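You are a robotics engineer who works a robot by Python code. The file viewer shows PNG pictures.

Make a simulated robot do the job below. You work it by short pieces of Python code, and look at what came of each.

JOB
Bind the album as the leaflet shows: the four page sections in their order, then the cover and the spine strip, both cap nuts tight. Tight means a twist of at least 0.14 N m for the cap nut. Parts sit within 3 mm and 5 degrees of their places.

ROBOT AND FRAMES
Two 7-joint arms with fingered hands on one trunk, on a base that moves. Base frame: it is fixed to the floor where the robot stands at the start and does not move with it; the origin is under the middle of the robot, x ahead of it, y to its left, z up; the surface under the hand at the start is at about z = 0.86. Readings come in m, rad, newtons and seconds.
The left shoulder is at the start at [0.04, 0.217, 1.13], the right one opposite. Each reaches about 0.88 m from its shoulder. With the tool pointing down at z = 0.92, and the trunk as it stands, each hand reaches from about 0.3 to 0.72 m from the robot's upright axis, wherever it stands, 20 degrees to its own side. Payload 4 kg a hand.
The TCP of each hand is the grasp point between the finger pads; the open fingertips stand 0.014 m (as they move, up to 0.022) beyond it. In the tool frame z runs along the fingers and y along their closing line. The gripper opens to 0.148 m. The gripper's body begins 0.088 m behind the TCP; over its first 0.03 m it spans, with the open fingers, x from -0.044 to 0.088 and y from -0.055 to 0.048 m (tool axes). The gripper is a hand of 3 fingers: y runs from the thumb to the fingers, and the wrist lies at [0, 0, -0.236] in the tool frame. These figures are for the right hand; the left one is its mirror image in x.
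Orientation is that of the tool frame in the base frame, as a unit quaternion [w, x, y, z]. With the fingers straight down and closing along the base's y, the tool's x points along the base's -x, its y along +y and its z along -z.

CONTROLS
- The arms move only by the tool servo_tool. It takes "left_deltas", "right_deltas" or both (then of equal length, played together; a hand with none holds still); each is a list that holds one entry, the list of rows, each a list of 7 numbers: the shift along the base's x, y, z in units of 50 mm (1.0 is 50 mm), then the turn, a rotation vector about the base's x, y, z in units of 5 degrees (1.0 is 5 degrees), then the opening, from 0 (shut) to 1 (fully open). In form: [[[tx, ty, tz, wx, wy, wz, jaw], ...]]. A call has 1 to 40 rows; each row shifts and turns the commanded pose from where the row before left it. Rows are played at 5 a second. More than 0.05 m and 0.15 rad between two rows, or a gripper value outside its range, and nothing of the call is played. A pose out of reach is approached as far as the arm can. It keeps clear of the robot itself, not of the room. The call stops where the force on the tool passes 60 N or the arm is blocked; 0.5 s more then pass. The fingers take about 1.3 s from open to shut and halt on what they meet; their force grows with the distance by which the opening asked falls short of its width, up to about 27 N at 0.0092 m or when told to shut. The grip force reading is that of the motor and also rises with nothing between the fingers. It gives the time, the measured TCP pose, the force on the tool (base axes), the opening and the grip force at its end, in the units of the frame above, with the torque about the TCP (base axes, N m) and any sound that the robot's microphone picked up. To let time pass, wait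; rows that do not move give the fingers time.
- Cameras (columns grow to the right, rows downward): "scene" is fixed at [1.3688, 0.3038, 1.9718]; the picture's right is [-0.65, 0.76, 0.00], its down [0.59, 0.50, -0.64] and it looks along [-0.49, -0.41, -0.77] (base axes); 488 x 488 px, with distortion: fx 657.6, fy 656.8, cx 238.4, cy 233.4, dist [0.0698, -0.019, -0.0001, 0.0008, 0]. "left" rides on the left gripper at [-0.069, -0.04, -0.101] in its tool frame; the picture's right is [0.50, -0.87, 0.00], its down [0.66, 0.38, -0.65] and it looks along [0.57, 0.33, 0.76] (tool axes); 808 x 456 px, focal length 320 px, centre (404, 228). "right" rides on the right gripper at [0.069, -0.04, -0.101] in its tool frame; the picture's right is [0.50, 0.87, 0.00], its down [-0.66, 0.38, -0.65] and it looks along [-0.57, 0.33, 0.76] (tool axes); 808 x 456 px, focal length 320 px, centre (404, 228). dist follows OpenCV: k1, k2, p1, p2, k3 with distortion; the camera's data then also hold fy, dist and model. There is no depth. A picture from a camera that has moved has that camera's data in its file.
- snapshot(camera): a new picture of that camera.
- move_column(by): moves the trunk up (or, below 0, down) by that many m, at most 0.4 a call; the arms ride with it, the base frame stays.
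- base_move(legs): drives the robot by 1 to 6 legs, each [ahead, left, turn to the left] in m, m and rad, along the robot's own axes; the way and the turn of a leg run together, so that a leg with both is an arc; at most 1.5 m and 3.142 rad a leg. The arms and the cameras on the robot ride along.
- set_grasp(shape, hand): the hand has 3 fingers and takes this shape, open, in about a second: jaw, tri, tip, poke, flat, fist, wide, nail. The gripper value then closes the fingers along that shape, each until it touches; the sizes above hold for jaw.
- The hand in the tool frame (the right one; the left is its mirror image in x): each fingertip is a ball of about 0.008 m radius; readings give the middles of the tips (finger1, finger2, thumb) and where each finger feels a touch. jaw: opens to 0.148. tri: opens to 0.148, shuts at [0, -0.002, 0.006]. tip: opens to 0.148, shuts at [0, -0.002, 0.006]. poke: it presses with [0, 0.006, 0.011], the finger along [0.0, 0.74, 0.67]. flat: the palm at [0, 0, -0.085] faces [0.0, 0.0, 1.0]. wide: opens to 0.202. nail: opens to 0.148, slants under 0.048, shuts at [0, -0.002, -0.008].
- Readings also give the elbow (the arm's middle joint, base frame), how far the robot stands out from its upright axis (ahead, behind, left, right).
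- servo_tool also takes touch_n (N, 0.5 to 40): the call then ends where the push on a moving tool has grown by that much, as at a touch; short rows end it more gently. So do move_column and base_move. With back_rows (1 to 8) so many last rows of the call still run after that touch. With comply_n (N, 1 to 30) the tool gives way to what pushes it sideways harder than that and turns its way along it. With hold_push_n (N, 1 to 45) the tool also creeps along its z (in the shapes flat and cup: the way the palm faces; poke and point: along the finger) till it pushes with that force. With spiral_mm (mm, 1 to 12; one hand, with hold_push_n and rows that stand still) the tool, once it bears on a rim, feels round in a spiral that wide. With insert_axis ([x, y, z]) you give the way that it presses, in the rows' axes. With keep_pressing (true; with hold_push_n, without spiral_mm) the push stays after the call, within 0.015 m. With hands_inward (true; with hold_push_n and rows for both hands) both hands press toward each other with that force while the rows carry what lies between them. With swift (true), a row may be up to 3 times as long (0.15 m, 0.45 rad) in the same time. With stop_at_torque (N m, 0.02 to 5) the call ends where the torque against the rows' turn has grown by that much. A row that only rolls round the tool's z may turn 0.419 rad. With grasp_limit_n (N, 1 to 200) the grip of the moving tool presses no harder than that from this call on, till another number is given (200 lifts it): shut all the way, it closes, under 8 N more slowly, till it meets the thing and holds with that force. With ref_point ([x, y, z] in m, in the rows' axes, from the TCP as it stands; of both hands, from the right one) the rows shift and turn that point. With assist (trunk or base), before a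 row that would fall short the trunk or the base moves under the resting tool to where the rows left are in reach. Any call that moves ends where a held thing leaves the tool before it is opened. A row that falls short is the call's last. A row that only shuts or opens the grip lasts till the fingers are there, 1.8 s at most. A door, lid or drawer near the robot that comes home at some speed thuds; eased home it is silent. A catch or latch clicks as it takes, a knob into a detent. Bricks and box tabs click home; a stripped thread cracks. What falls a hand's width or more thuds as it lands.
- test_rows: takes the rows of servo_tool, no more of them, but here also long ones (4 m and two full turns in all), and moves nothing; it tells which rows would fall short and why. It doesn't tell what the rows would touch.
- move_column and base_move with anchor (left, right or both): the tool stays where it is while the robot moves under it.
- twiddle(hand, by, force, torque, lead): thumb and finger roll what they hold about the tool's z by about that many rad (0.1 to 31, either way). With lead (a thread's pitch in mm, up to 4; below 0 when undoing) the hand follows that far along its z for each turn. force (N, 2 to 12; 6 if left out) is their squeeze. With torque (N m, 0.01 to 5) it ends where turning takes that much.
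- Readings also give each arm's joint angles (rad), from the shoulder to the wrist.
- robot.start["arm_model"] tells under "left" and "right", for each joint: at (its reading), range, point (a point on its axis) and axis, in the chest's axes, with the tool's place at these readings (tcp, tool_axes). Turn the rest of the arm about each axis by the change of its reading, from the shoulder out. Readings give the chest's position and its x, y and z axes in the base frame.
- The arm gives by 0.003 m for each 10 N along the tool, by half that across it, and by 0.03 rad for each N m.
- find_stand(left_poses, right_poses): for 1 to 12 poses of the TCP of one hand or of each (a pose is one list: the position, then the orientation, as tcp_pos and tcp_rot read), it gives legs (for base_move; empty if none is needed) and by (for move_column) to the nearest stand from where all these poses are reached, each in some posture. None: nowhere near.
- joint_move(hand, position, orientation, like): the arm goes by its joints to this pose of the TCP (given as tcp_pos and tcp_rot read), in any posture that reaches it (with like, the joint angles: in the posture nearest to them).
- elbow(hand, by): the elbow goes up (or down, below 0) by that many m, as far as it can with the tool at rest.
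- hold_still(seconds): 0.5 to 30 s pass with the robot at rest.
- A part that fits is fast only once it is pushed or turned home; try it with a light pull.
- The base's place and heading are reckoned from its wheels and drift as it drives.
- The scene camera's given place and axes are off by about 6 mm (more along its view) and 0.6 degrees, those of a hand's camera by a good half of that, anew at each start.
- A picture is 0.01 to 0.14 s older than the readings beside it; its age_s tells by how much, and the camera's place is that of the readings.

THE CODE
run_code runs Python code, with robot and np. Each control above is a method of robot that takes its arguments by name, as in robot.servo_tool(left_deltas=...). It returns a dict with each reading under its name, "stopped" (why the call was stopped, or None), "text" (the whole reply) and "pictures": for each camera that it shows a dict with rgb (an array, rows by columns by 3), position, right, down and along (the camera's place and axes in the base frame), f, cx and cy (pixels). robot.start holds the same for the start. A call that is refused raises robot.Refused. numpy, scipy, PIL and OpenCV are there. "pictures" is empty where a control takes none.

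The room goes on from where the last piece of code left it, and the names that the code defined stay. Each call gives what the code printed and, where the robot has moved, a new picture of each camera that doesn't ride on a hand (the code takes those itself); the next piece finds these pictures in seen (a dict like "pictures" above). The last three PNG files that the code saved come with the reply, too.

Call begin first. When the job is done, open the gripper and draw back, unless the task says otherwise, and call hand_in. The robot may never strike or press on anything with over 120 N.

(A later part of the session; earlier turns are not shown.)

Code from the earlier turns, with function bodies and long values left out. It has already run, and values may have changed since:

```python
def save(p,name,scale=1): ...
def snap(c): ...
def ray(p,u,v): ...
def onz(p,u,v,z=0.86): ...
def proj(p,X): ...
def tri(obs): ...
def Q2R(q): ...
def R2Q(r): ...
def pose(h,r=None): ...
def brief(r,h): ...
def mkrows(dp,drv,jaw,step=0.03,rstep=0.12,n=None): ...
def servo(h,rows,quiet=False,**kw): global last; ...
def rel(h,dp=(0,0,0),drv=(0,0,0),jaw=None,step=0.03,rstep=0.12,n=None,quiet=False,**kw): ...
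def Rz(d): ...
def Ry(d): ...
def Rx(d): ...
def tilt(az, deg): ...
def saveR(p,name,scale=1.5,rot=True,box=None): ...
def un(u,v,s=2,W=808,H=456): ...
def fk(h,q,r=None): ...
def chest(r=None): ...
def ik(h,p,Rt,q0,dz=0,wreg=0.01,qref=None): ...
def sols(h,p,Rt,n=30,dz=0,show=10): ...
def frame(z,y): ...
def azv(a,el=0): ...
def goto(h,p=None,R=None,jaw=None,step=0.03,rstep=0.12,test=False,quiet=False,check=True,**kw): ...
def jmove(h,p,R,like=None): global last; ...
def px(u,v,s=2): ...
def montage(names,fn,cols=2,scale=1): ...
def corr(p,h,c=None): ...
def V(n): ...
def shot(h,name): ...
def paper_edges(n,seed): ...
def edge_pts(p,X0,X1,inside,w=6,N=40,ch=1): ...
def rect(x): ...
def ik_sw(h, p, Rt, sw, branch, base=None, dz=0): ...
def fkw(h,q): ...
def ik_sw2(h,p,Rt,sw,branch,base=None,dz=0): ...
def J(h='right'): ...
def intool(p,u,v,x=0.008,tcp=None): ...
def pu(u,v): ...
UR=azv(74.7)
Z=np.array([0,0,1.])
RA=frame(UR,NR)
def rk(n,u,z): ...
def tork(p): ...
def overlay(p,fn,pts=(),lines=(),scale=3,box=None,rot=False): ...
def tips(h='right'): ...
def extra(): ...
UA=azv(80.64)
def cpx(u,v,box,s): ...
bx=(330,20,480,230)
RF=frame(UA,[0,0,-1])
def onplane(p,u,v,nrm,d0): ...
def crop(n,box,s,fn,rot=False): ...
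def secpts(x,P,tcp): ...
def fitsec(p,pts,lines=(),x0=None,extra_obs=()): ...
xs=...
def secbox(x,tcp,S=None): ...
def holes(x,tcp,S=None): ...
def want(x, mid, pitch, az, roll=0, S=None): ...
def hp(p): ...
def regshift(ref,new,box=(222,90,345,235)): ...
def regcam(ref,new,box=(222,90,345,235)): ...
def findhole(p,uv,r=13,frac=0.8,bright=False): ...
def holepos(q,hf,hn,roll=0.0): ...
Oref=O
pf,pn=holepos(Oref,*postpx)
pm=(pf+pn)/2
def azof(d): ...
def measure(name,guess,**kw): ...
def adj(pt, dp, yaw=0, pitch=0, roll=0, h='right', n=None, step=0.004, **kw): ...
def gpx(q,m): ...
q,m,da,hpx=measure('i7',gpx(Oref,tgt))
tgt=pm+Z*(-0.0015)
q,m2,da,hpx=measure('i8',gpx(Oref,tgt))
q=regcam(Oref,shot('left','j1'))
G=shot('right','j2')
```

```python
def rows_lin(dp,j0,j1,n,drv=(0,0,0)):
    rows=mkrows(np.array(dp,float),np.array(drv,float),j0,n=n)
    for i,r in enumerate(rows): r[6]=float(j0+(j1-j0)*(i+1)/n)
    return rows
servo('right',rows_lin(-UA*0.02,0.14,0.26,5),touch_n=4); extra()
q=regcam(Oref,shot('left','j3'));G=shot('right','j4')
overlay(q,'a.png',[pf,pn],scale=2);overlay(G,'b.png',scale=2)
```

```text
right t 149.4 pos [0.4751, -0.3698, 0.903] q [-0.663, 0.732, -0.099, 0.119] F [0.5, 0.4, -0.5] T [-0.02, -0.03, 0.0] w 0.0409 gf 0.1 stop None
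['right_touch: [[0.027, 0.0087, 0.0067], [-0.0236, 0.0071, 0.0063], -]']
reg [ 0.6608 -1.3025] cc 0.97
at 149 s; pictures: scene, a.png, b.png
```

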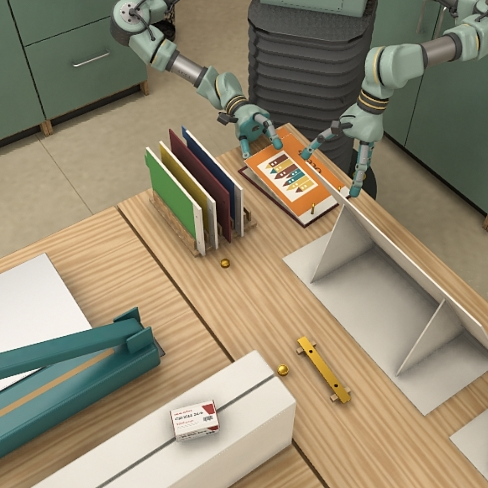

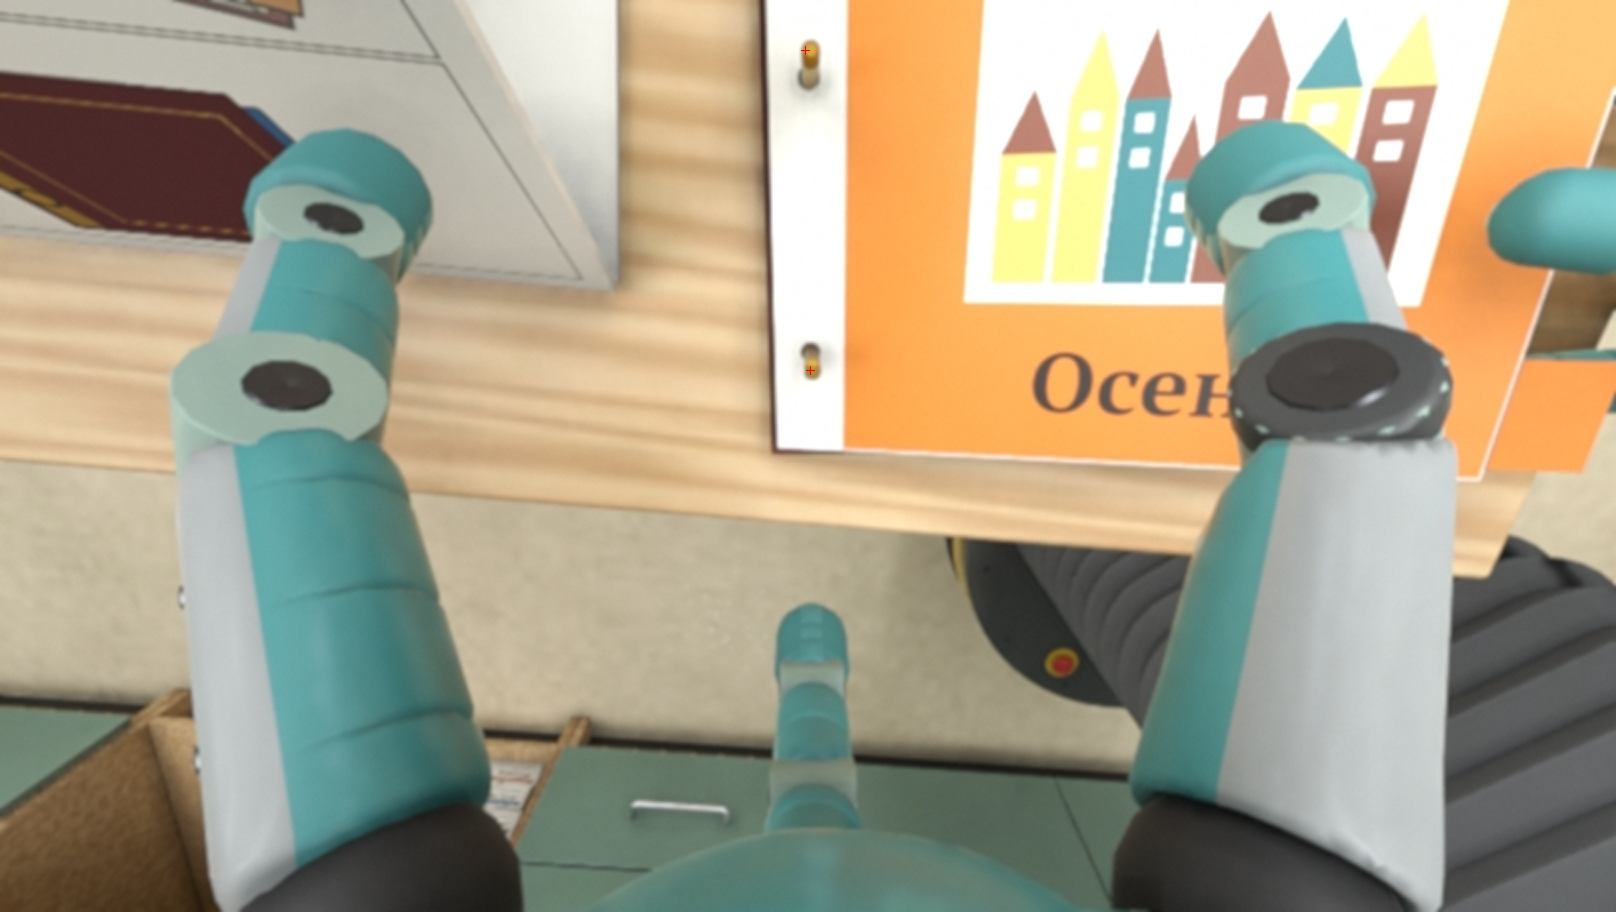

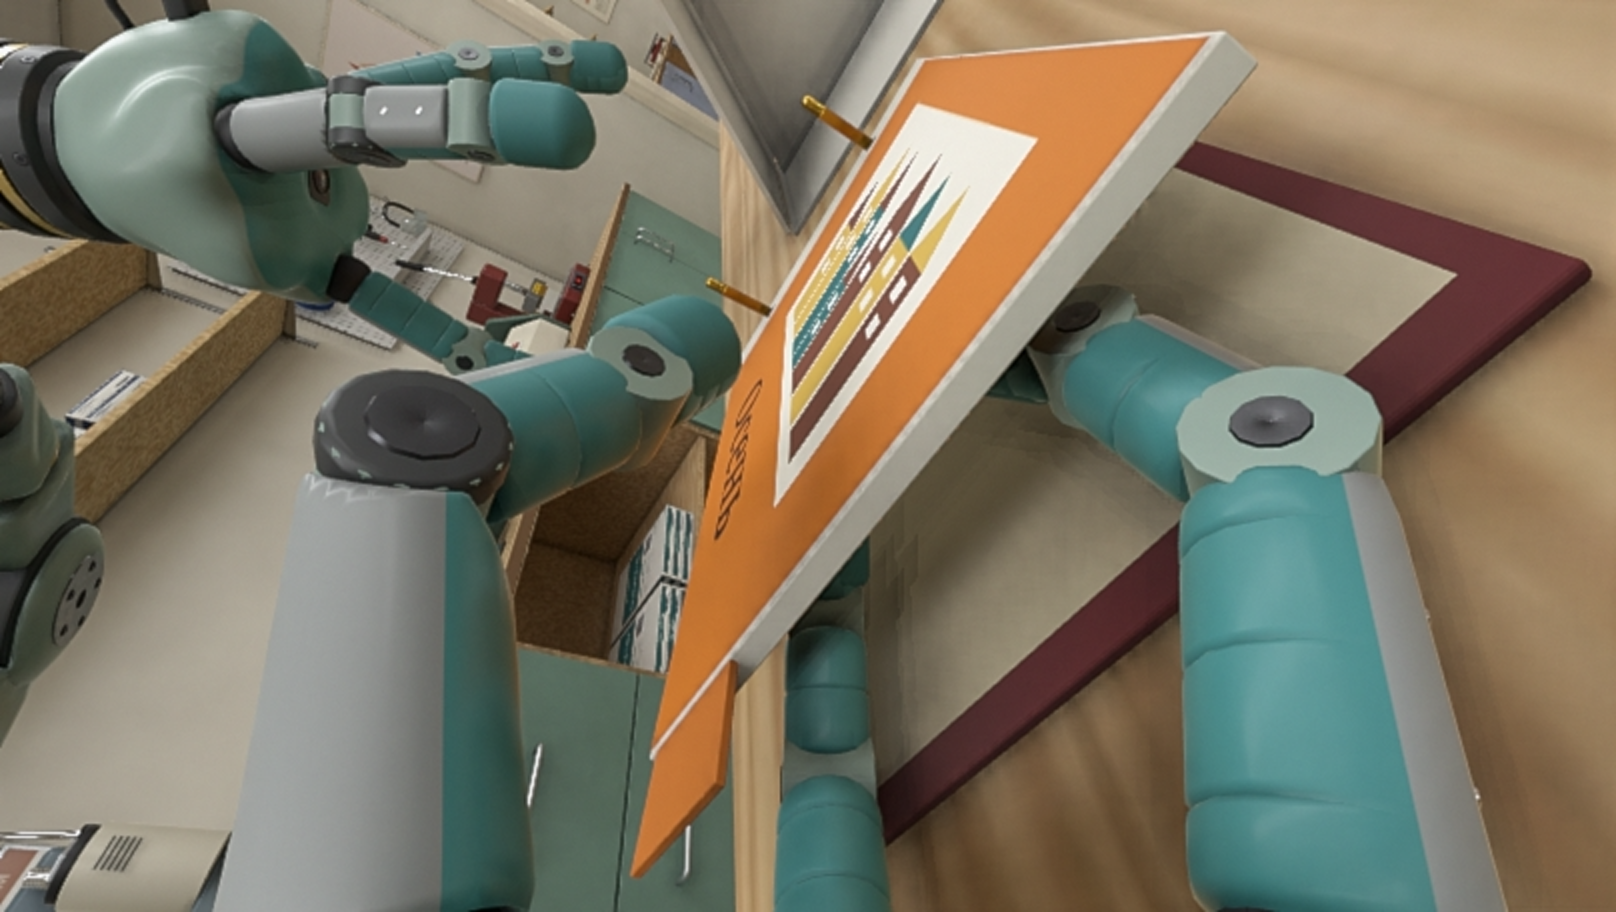

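```python
servo('right',rows_lin(-UA*0.045-Z*0.003,0.26,0.32,9),touch_n=4); extra()
servo('right',rows_lin(-UA*0.035,0.32,0.32,5),touch_n=4); extra()
q=regcam(Oref,shot('left','j3'));G=shot('right','j4')
overlay(q,'a.png',[pf,pn],scale=2);overlay(G,'b.png',scale=2)
```

```text
right t 151.7 pos [0.4688, -0.4149, 0.9012] q [-0.662, 0.733, -0.1, 0.119] F [0.8, -0.8, -0.9] T [0.0, -0.03, 0.02] w 0.0477 gf 0.0 stop None
['right_touch: [-, [-0.04, 0.0159, -0.0063], -]']
right t 153.6 pos [0.4627, -0.4479, 0.9024] q [-0.662, 0.733, -0.1, 0.119] F [0.6, -0.2, 1.2] T [-0.03, 0.0, 0.01] w 0.0472 gf 0.0 stop None
[]
reg [ 0.3855 -1.1147] cc 0.98
at 154 s; pictures: scene, a.png, b.png
```

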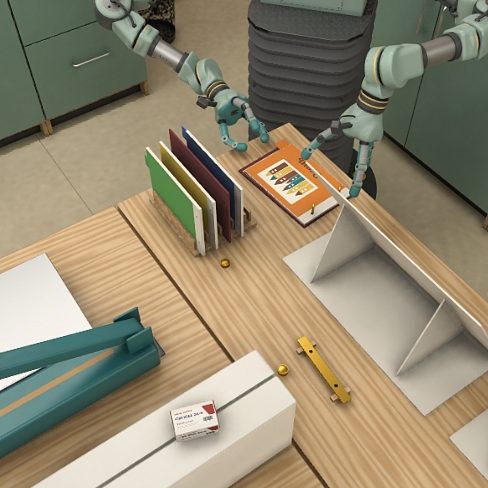

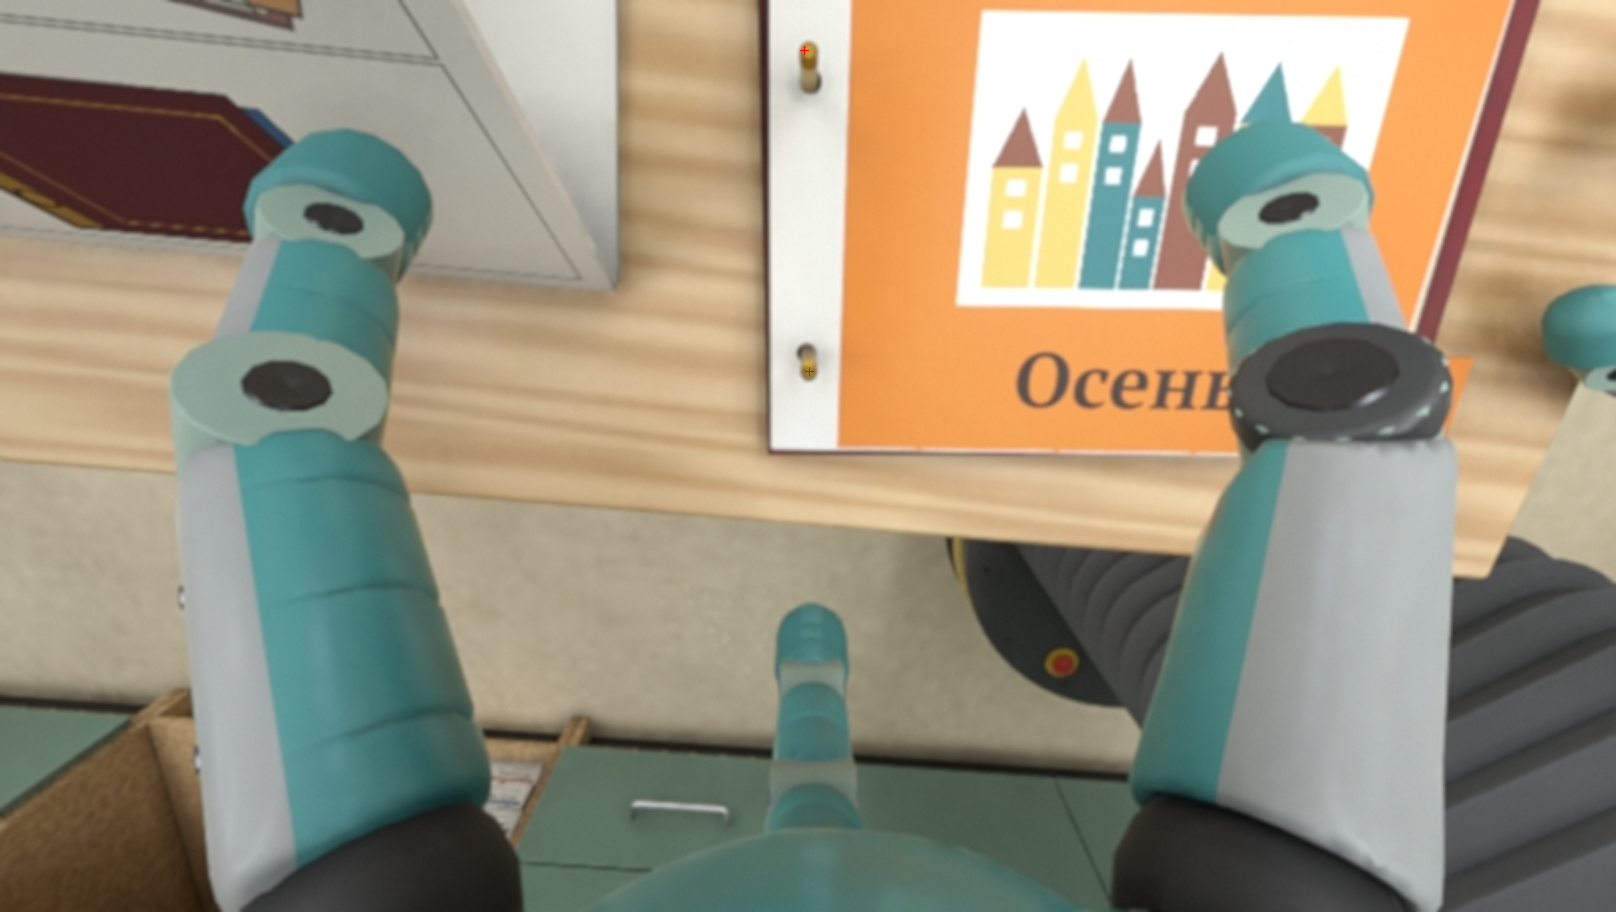

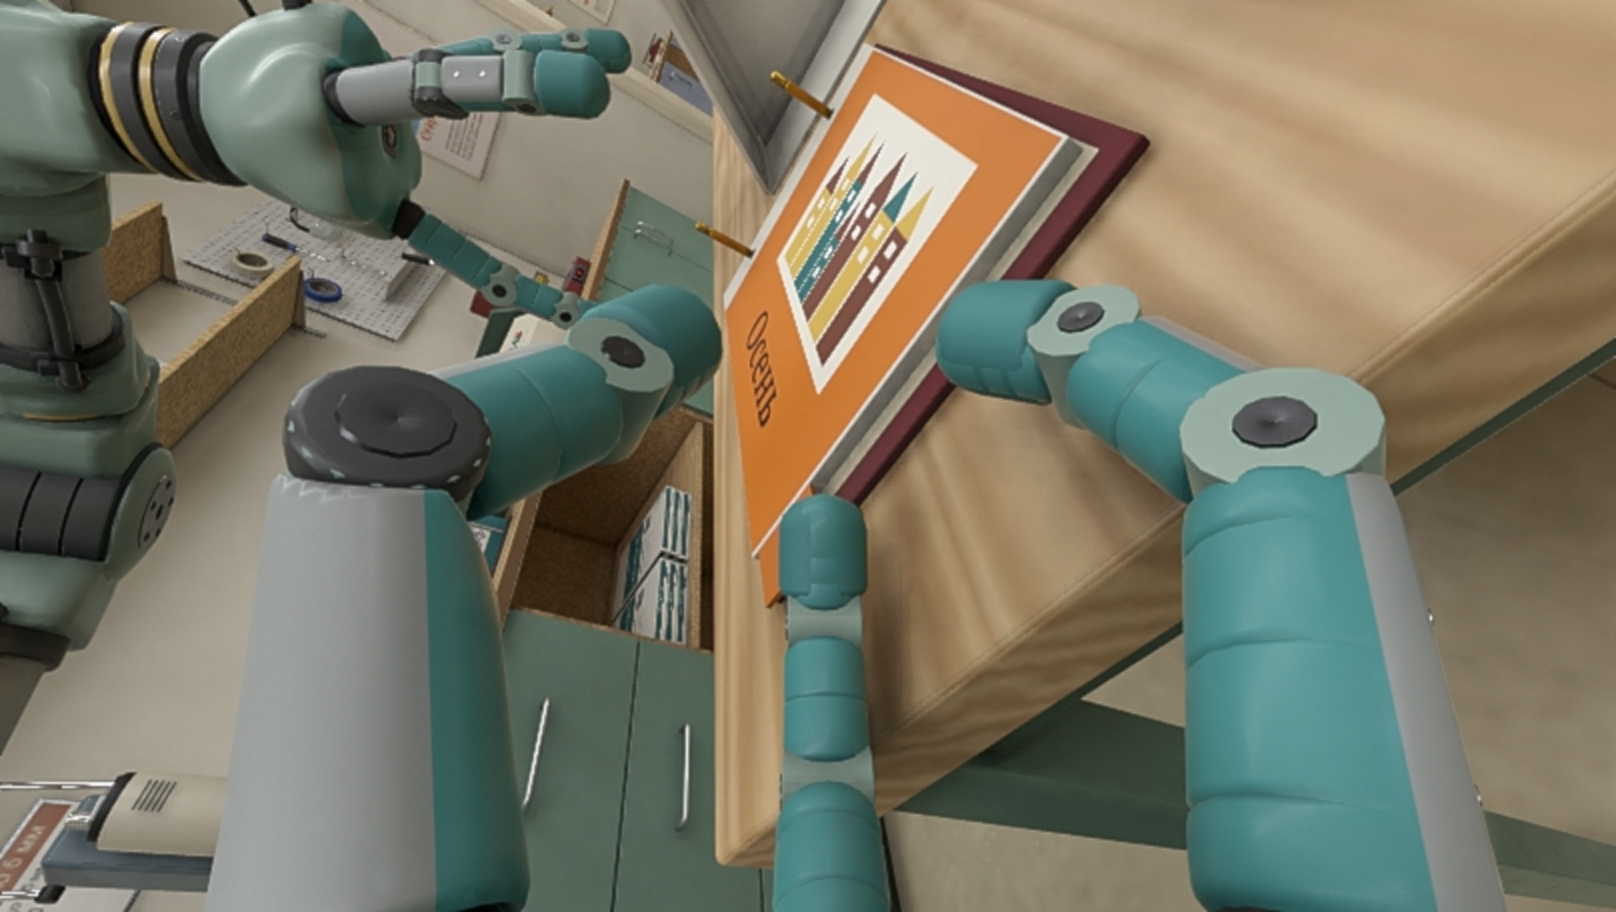

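```python
goto('right',[0.47,-0.54,0.99],step=0.02)
goto('right',rk(0.76,-0.43,0.98),RA,jaw=0.15); J()
goto('right',rk(0.817,-0.375,0.925),RA); J()
G=shot('right','k1')
ln=[(rk(n,-0.308,0.871),rk(n,-0.308,1.016)) for n in (0.810,0.816)]
overlay(G,'a.png',tips(),ln,scale=3,box=(200,0,660,400))
```

```text
right t 155.8 pos [0.4719, -0.54, 0.9869] q [-0.663, 0.733, -0.1, 0.119] F [0.3, -1.4, -0.3] T [0.0, -0.01, -0.02] w 0.0472 gf 0.1 stop None
right t 158.9 pos [0.6186, -0.6168, 0.981] q [-0.432, 0.56, 0.429, 0.562] F [-0.2, 0.0, -0.1] T [-0.01, -0.02, -0.02] w 0.0228 gf 0.1 stop None
[1.662, 1.192, -2.145, 1.749, -2.049, -0.672, -0.885] [0.3958, -1.0327, 1.1169] tips [[0.0153, 0.0092, 0.0053], [-0.0156, 0.0087, 0.0052], [0.0002, -0.0192, 0.0059]]
right t 160.2 pos [0.6905, -0.5767, 0.9263] q [-0.426, 0.565, 0.428, 0.562] F [1.4, -0.3, 1.1] T [0.04, -0.04, 0.01] w 0.0228 gf 0.0 stop None
[1.485, 0.935, -2.093, 1.346, -1.997, -0.848, -0.757] [0.4423, -0.9582, 1.0831] tips [[0.0153, 0.0092, 0.0053], [-0.0156, 0.0087, 0.0052], [0.0002, -0.0192, 0.0059]]
at 160 s; pictures: scene, a.png
```

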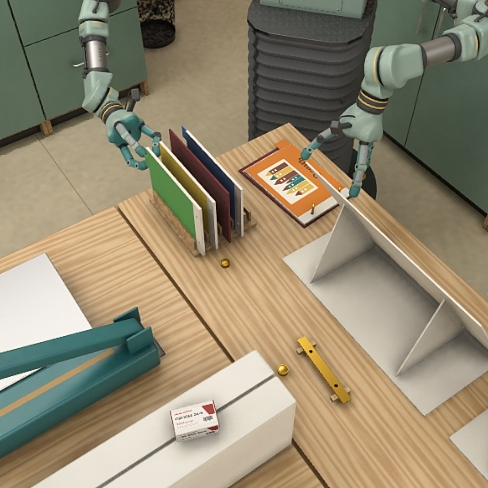

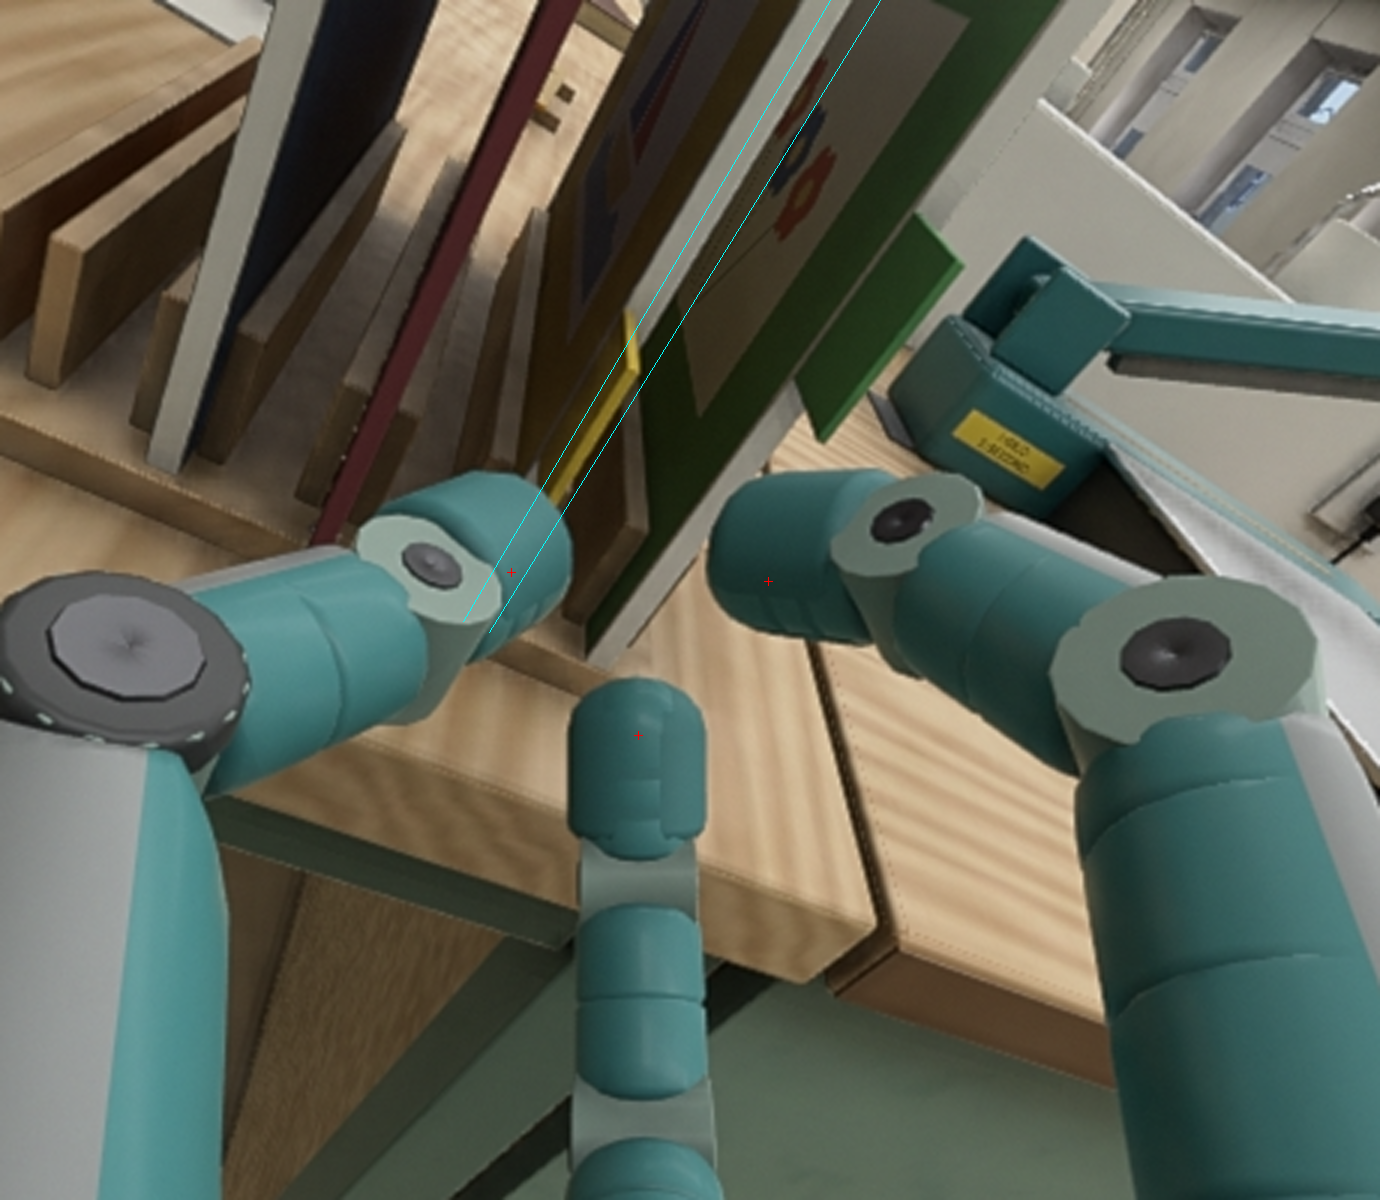

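```python
bk=(200,0,660,400); K=V('k1'); G2=V('g2'); H1_=V('h1'); F=V('f1'); bf=(420,90,620,350)
for n,o in {'ytab top outer':[(K,*cpx(636,371,bk,3)),(G2,*px(919,456)),(F,*cpx(843,1236,bf,5))],
 'ytab top outer2':[(K,*cpx(636,371,bk,3)),(G2,*px(929,499)),(F,*cpx(843,1236,bf,5))],
 'ytab top inner':[(K,*cpx(628,313,bk,3)),(G2,*px(919,456)),(F,*cpx(792,1128,bf,5))],
 'ytab bot outer':[(G2,*px(881,545)),(H1_,*cpx(952,905,bk,3))],
 'gtab top outer':[(K,*cpx(960,263,bk,3)),(G2,*px(1056,466))],
 'gtab bot outer':[(K,*cpx(824,441,bk,3)),(G2,*px(1003,518))],
 'gtab bot inner':[(K,*cpx(797,383,bk,3)),(G2,*px(988,483))],
 'g bot':[(K,*cpx(598,662,bk,3)),(G2,*px(892,568))],
 'b bot':[(K,*cpx(164,469,bk,3)),(G2,*px(712,506))]}.items():
    X,e=tri(o); print(n,tork(X),e)
```

```text
ytab top outer [ 0.8053 -0.3229  0.944 ] [0.0056, 0.0109, 0.0061]
ytab top outer2 [ 0.8089 -0.3269  0.941 ] [0.001, 0.0002, 0.0008]
ytab top inner [ 0.8076 -0.3047  0.9417] [0.0008, 0.0011, 0.001]
ytab bot outer [ 0.8054 -0.3306  0.912 ] [0.0005, 0.0005]
gtab top outer [ 0.8412 -0.3252  0.9774] [0.0007, 0.0007]
gtab bot outer [ 0.8415 -0.3262  0.9465] [0.0001, 0.0001]
gtab bot inner [ 0.8393 -0.307   0.9466] [0.0004, 0.0004]
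g bot [ 0.846  -0.2943  0.8663] [0.0012, 0.0012]
b bot [ 0.7463 -0.3005  0.8701] [0.0007, 0.0007]
at 160 s; pictures: none, as the robot has not moved
```

```python
goto('right',rk(0.8115,-0.352,0.926),RA,jaw=0.11); print(tork(pose('right')[0]))
goto('right',rk(0.8115,-0.3215,0.926),RA,step=0.005,touch_n=2); extra(); print(tork(pose('right')[0]))
G=shot('right','k2'); overlay(G,'a.png',tips(),scale=3,box=bk)
rel('right',jaw=0.0,n=1,grasp_limit_n=15); rel('right',n=2); extra(); J()
rel('right',-UR*0.064+Z*0.001,step=0.005,touch_n=6); extra(); print(tork(pose('right')[0]))
G=shot('right','k3'); overlay(G,'b.png',tips(),scale=2)
```

```text
right t 161.2 pos [0.6881, -0.5537, 0.9256] q [-0.429, 0.561, 0.429, 0.563] F [-0.2, -0.7, 0.2] T [0.0, 0.0, -0.01] w 0.0187 gf 0.1 stop None
[ 0.8098 -0.3525  0.9256]
right t 163.1 pos [0.699, -0.5236, 0.9266] q [-0.428, 0.561, 0.429, 0.564] F [0.2, 0.0, -0.1] T [0.01, -0.01, 0.01] w 0.0161 gf 0.2 stop None
[]
[ 0.8124 -0.3206  0.9266]
right t 164.3 pos [0.6988, -0.5233, 0.9267] q [-0.427, 0.562, 0.429, 0.564] F [-0.2, 1.0, 0.7] T [0.02, 0.02, 0.01] w 0.004 gf 15.0 stop None
right t 164.9 pos [0.6987, -0.5232, 0.9267] q [-0.429, 0.561, 0.43, 0.563] F [-0.2, 0.1, 0.2] T [0.0, 0.01, -0.02] w 0.0038 gf 14.3 stop None
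['left_mean force: [0.1, -0.18, 0.15]', 'right_mean force: [-0.28, 0.44, -0.24]', 'right_touch: [-, -, [0.0009, -0.0046, 0.0051]]']
[1.461, 0.817, -2.051, 1.267, -1.97, -0.806, -0.78] [0.4573, -0.9152, 1.0734] tips [[0.0054, 0.0033, 0.0047], [-0.0056, 0.0031, 0.005], [-0.0001, -0.0099, 0.0049]]
right t 168.1 pos [0.6798, -0.5839, 0.9264] q [-0.429, 0.56, 0.431, 0.563] F [-0.6, 0.8, 0.6] T [-0.02, -0.03, -0.01] w 0.0038 gf 15.0 stop None
['right_touch: [-, -, [0.0001, -0.0049, 0.0048]]']
[ 0.8098 -0.3838  0.9264]
at 168 s; pictures: scene, a.png, b.png
```

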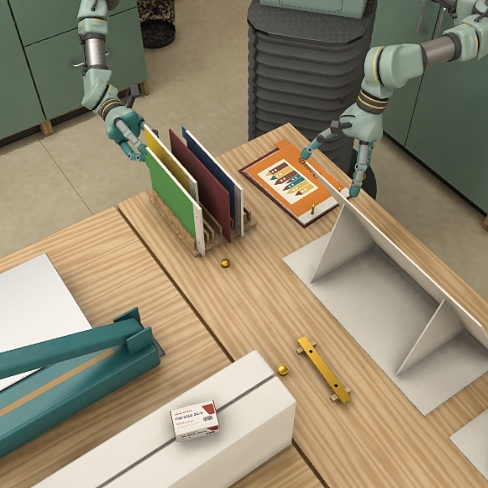

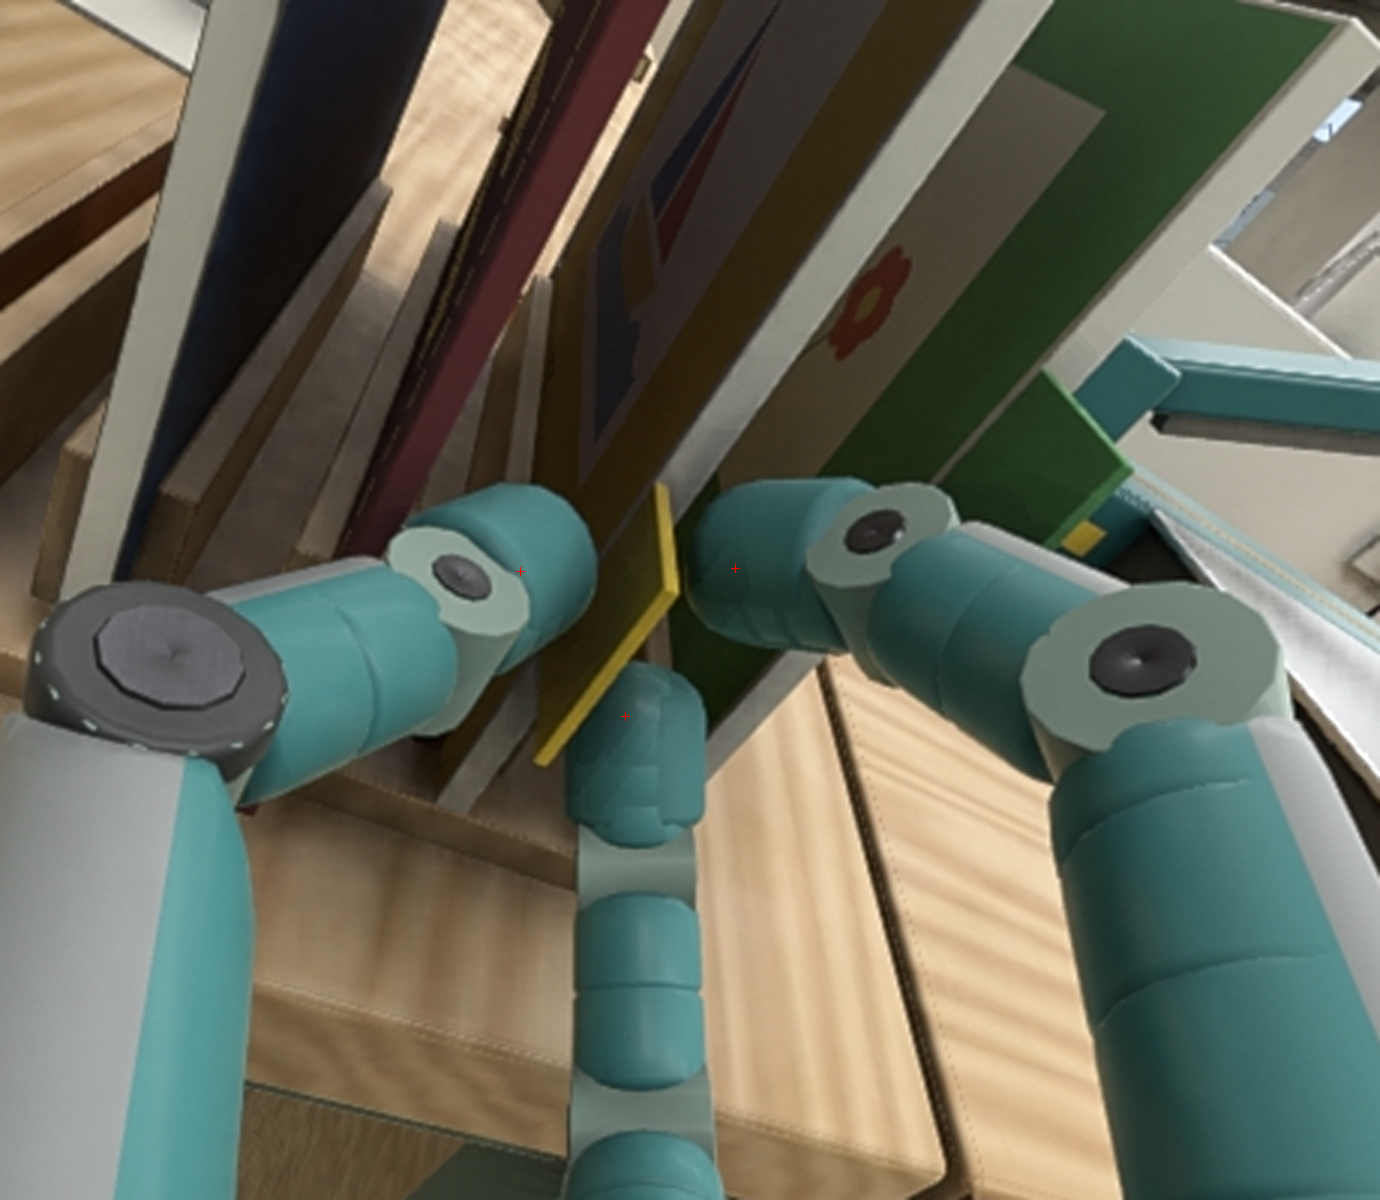

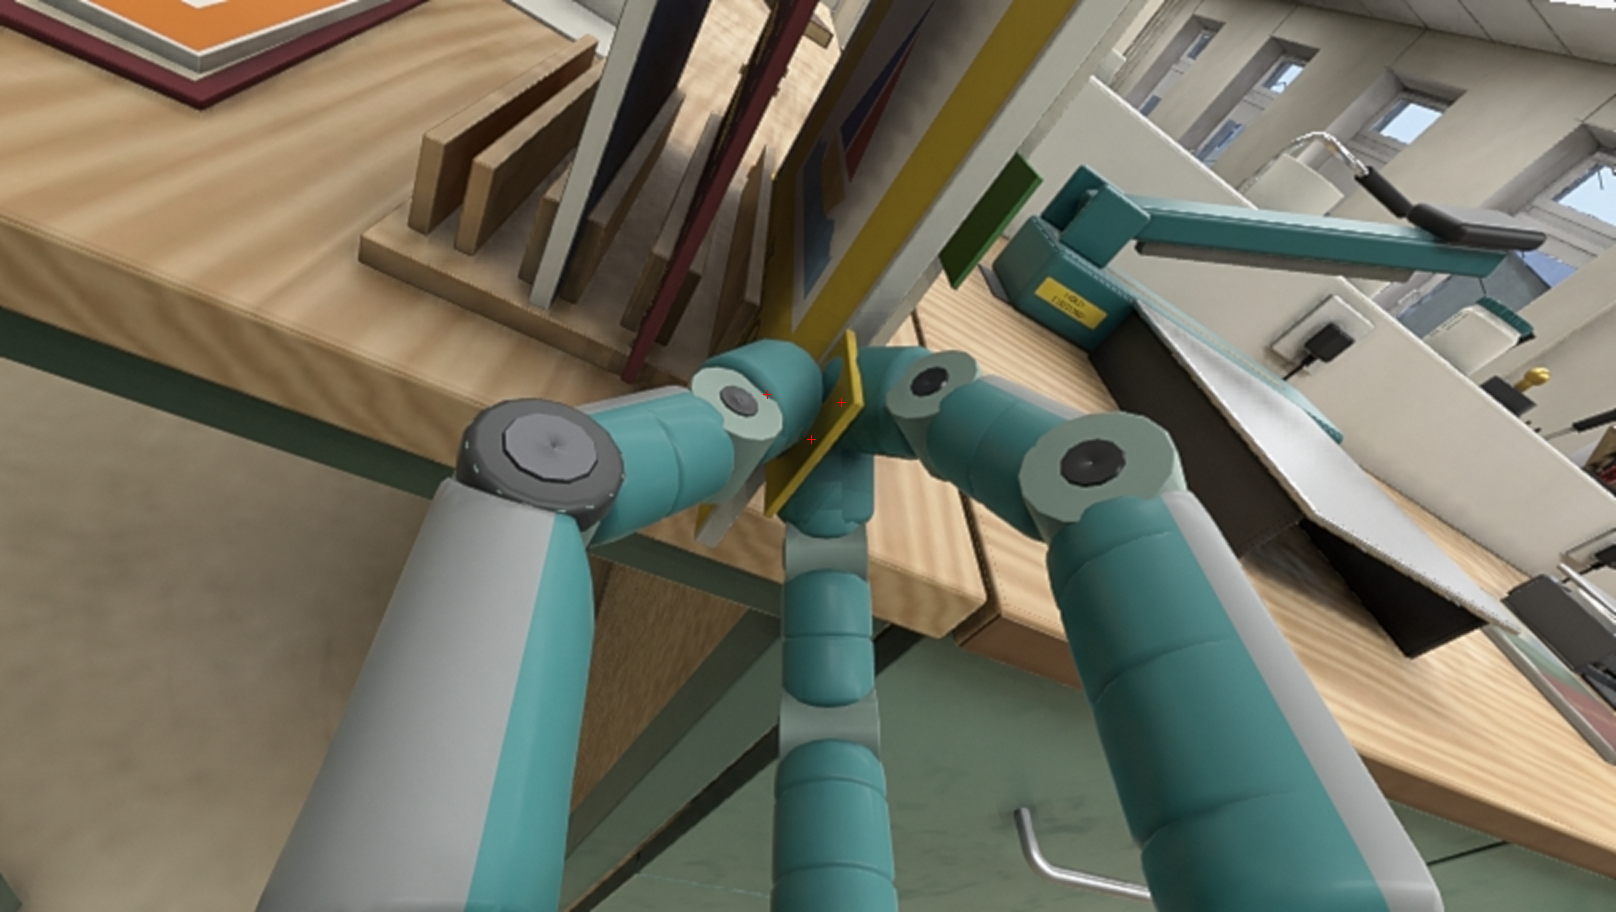

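```python
rel('right',jaw=0.14,n=1,grasp_limit_n=200)
goto('right',rk(0.8135,-0.382,0.943),RA,step=0.005,touch_n=2); extra()
goto('right',rk(0.8130,-0.325,0.943),RA,step=0.006,touch_n=2); extra(); print(tork(pose('right')[0]))
G=shot('right','k4'); overlay(G,'a.png',tips(),scale=2)
```

```text
right t 169.3 pos [0.68, -0.5838, 0.9266] q [-0.428, 0.561, 0.429, 0.563] F [0.4, 0.1, 0.2] T [0.0, 0.03, 0.02] w 0.0198 gf 0.1 stop None
right t 170.6 pos [0.6849, -0.5857, 0.9446] q [-0.428, 0.561, 0.43, 0.563] F [0.5, 0.5, -0.1] T [-0.05, -0.01, 0.01] w 0.0199 gf 0.0 stop None
[]
right t 173.7 pos [0.6995, -0.5264, 0.9427] q [-0.433, 0.564, 0.427, 0.559] F [0.3, -0.3, 0.4] T [0.01, 0.01, 0.03] w 0.0199 gf 0.0 stop None
[]
[ 0.8136 -0.3232  0.9427]
at 174 s; pictures: scene, a.png
```

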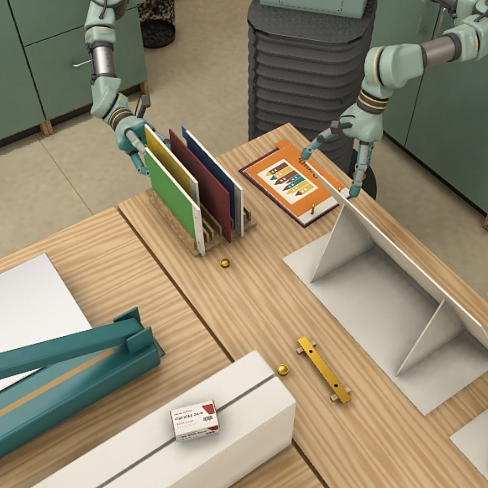

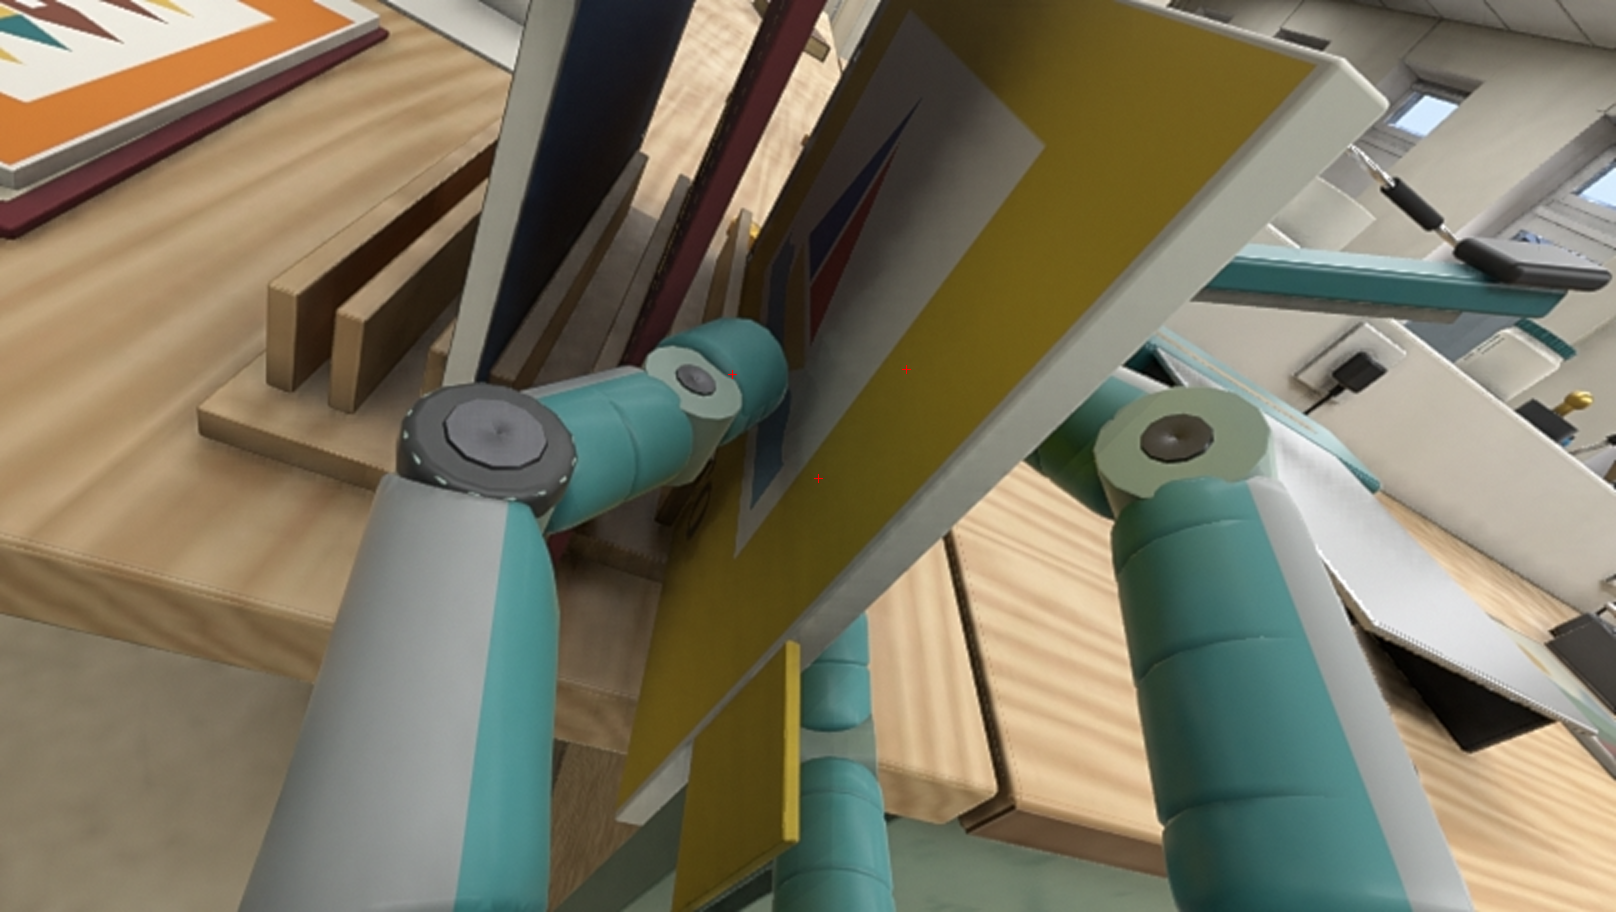

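```python
rel('right',jaw=0.0,n=1); rel('right',n=3); extra(); J()
rel('right',Z*0.012-UR*0.004,step=0.003)
rel('right',Z*0.05-UR*0.008,step=0.008,touch_n=4); extra()
G=shot('right','k5'); overlay(G,'a.png',scale=1.5)
goto('right',rk(0.813,-0.345,1.14),RA,step=0.015); J()
G=shot('right','k6'); overlay(G,'b.png',scale=1.5)
```

```text
right t 174.7 pos [0.6996, -0.5262, 0.9429] q [-0.431, 0.565, 0.426, 0.56] F [-0.1, -0.9, 0.5] T [0.02, 0.03, 0.0] w 0.0077 gf 23.7 stop None
right t 176.0 pos [0.699, -0.5262, 0.9429] q [-0.432, 0.564, 0.427, 0.559] F [0.7, 0.8, 0.1] T [0.0, -0.01, -0.01] w 0.0077 gf 26.8 stop None
['left_mean force: [-0.19, 0.0, 0.05]', 'right_mean force: [0.2, 0.62, -0.01]', 'right_touch: [-, -, [-0.0006, -0.0073, 0.0047]]']
[1.491, 0.84, -2.04, 1.297, -2.007, -0.77, -0.745] [0.4571, -0.9225, 1.0837] tips [[0.0046, 0.0043, 0.0039], [-0.0061, 0.0042, 0.004], [0.0001, -0.0111, 0.0043]]
right t 177.7 pos [0.7007, -0.5315, 0.955] q [-0.431, 0.566, 0.427, 0.559] F [0.1, -0.4, -1.1] T [-0.06, 0.0, 0.06] w 0.0077 gf 26.7 stop None
right t 180.2 pos [0.6969, -0.5385, 1.0046] q [-0.432, 0.563, 0.428, 0.56] F [-1.0, -0.6, -1.9] T [-0.11, 0.05, -0.03] w 0.0077 gf 26.9 stop None
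['right_touch: [-, -, [-0.0002, -0.007, 0.0049]]']
right t 182.8 pos [0.6919, -0.5503, 1.1391] q [-0.428, 0.562, 0.43, 0.562] F [0.7, 0.5, -1.7] T [-0.07, 0.01, -0.02] w 0.0077 gf 27.0 stop None
[2.049, 0.941, -2.255, 1.506, -2.185, -0.585, -0.421] [0.427, -0.9684, 1.2025] tips [[0.0046, 0.0043, 0.0039], [-0.0061, 0.0042, 0.004], [0.0001, -0.0111, 0.0043]]
at 183 s; pictures: scene, a.png, b.png
```

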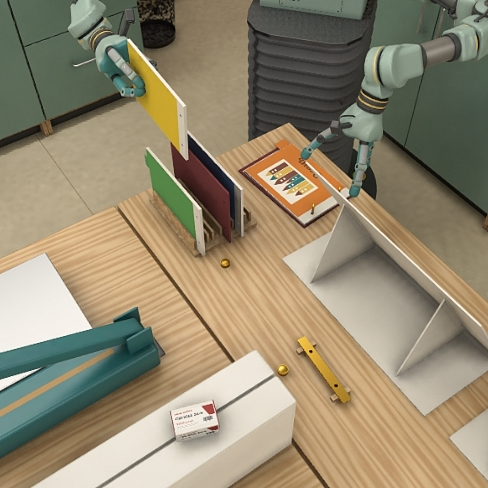

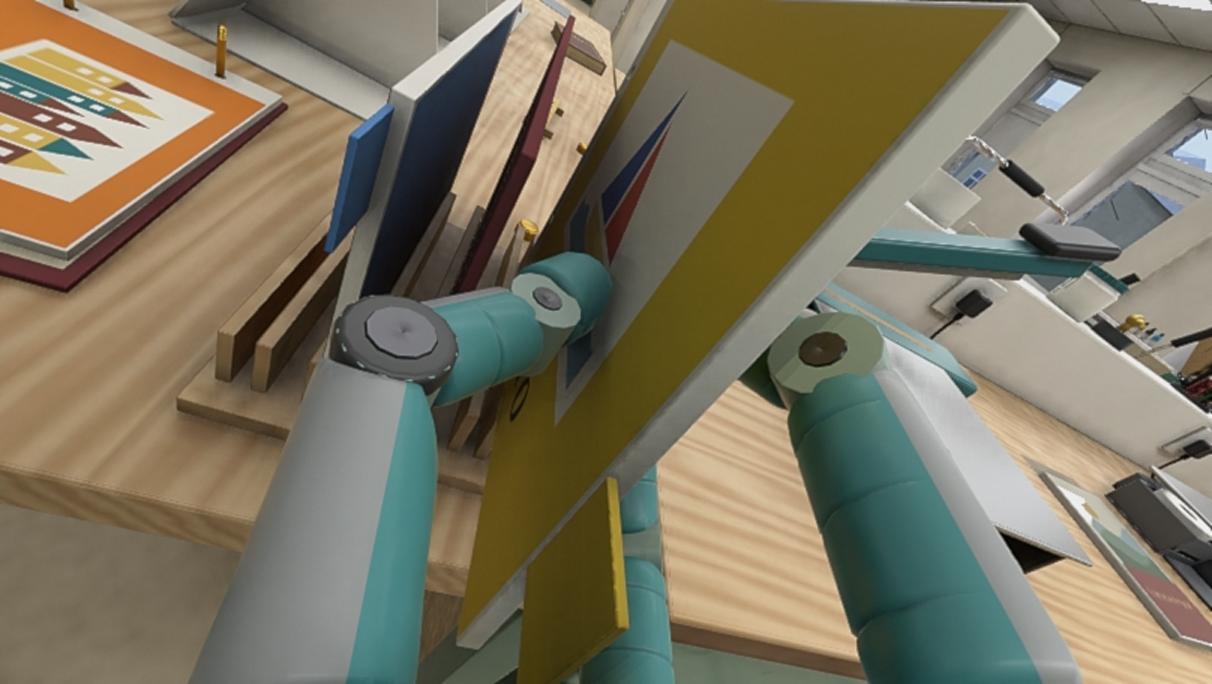

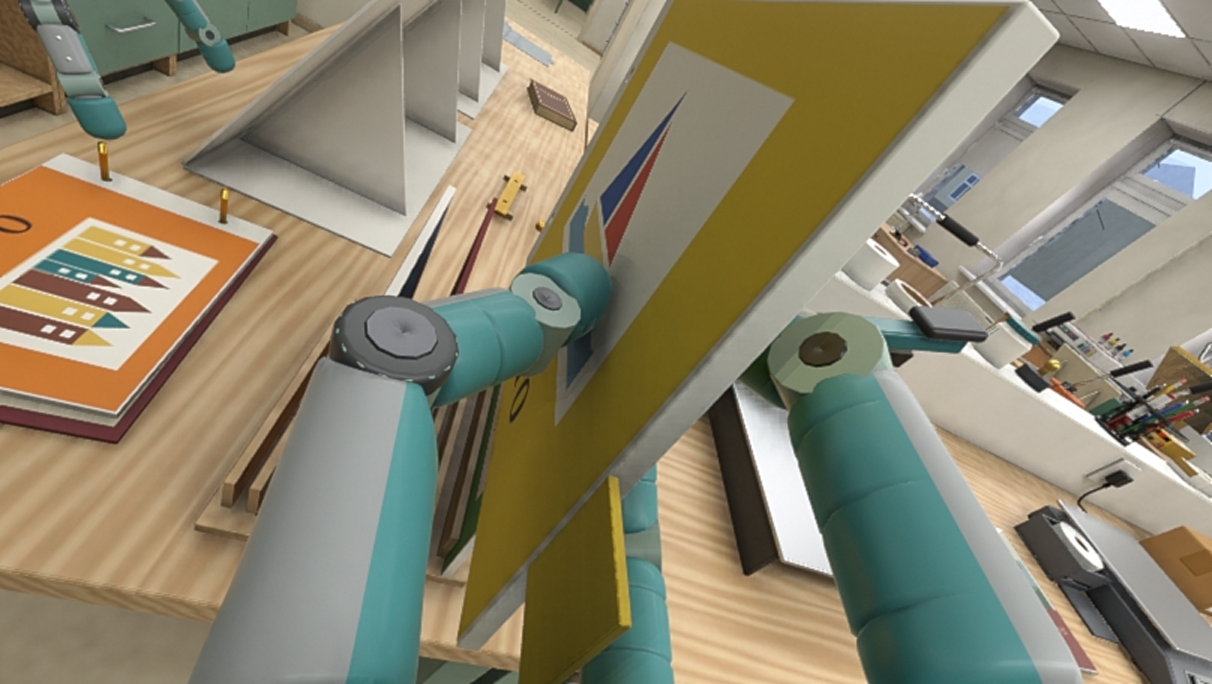

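```python
goto('right',[0.55,-0.54,1.14],step=0.015); J()
goto('right',[0.50,-0.53,1.04],step=0.015); J()
goto('right',[0.46,-0.52,1.0],RF,rstep=0.08); J(); extra()
last=robot.elbow(hand='right',by=0.06); J()
G=shot('right','l1');O=shot('left','l2')
overlay(G,'a.png',scale=2);overlay(O,'b.png',scale=5,box=bx)
```

```text
right t 185.8 pos [0.5485, -0.5362, 1.1421] q [-0.428, 0.561, 0.43, 0.563] F [1.0, -0.3, -1.3] T [-0.08, 0.03, -0.01] w 0.0076 gf 27.0 stop None
[1.538, 1.185, -1.422, 2.121, -2.14, 0.145, -1.035] [0.3982, -1.0304, 1.1119] tips [[0.0046, 0.0043, 0.0039], [-0.0061, 0.0042, 0.004], [0.0001, -0.0111, 0.0043]]
right t 187.8 pos [0.5042, -0.5328, 1.0368] q [-0.428, 0.561, 0.43, 0.563] F [-0.3, 0.5, -2.2] T [-0.1, 0.03, 0.02] w 0.0076 gf 27.6 stop None
[0.756, 1.105, -0.848, 2.262, -2.569, 0.26, -1.007] [0.3759, -1.0297, 0.9963] tips [[0.0046, 0.0043, 0.0039], [-0.0061, 0.0042, 0.004], [0.0001, -0.0111, 0.0043]]
right t 193.0 pos [0.4572, -0.5202, 1.0027] q [-0.702, 0.707, -0.059, 0.057] F [0.2, -0.1, -1.4] T [-0.13, 0.05, 0.02] w 0.0076 gf 26.9 stop None
[0.412, 0.904, -0.496, 2.302, -2.066, 0.463, -0.201] [0.3346, -1.0061, 0.909] tips [[0.0038, 0.0052, 0.0042], [-0.005, 0.0054, 0.0031], [0.0001, -0.0111, 0.0043]]
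['right_touch: [-, -, [0.0003, -0.0067, 0.0051]]']
[0.632, 1.058, -0.833, 2.3, -2.412, 0.218, 0.33] [0.363, -1.0261, 0.9684] tips [[0.0038, 0.0052, 0.0042], [-0.005, 0.0054, 0.0031], [0.0001, -0.0111, 0.0043]]
at 194 s; pictures: scene, a.png, b.png
```

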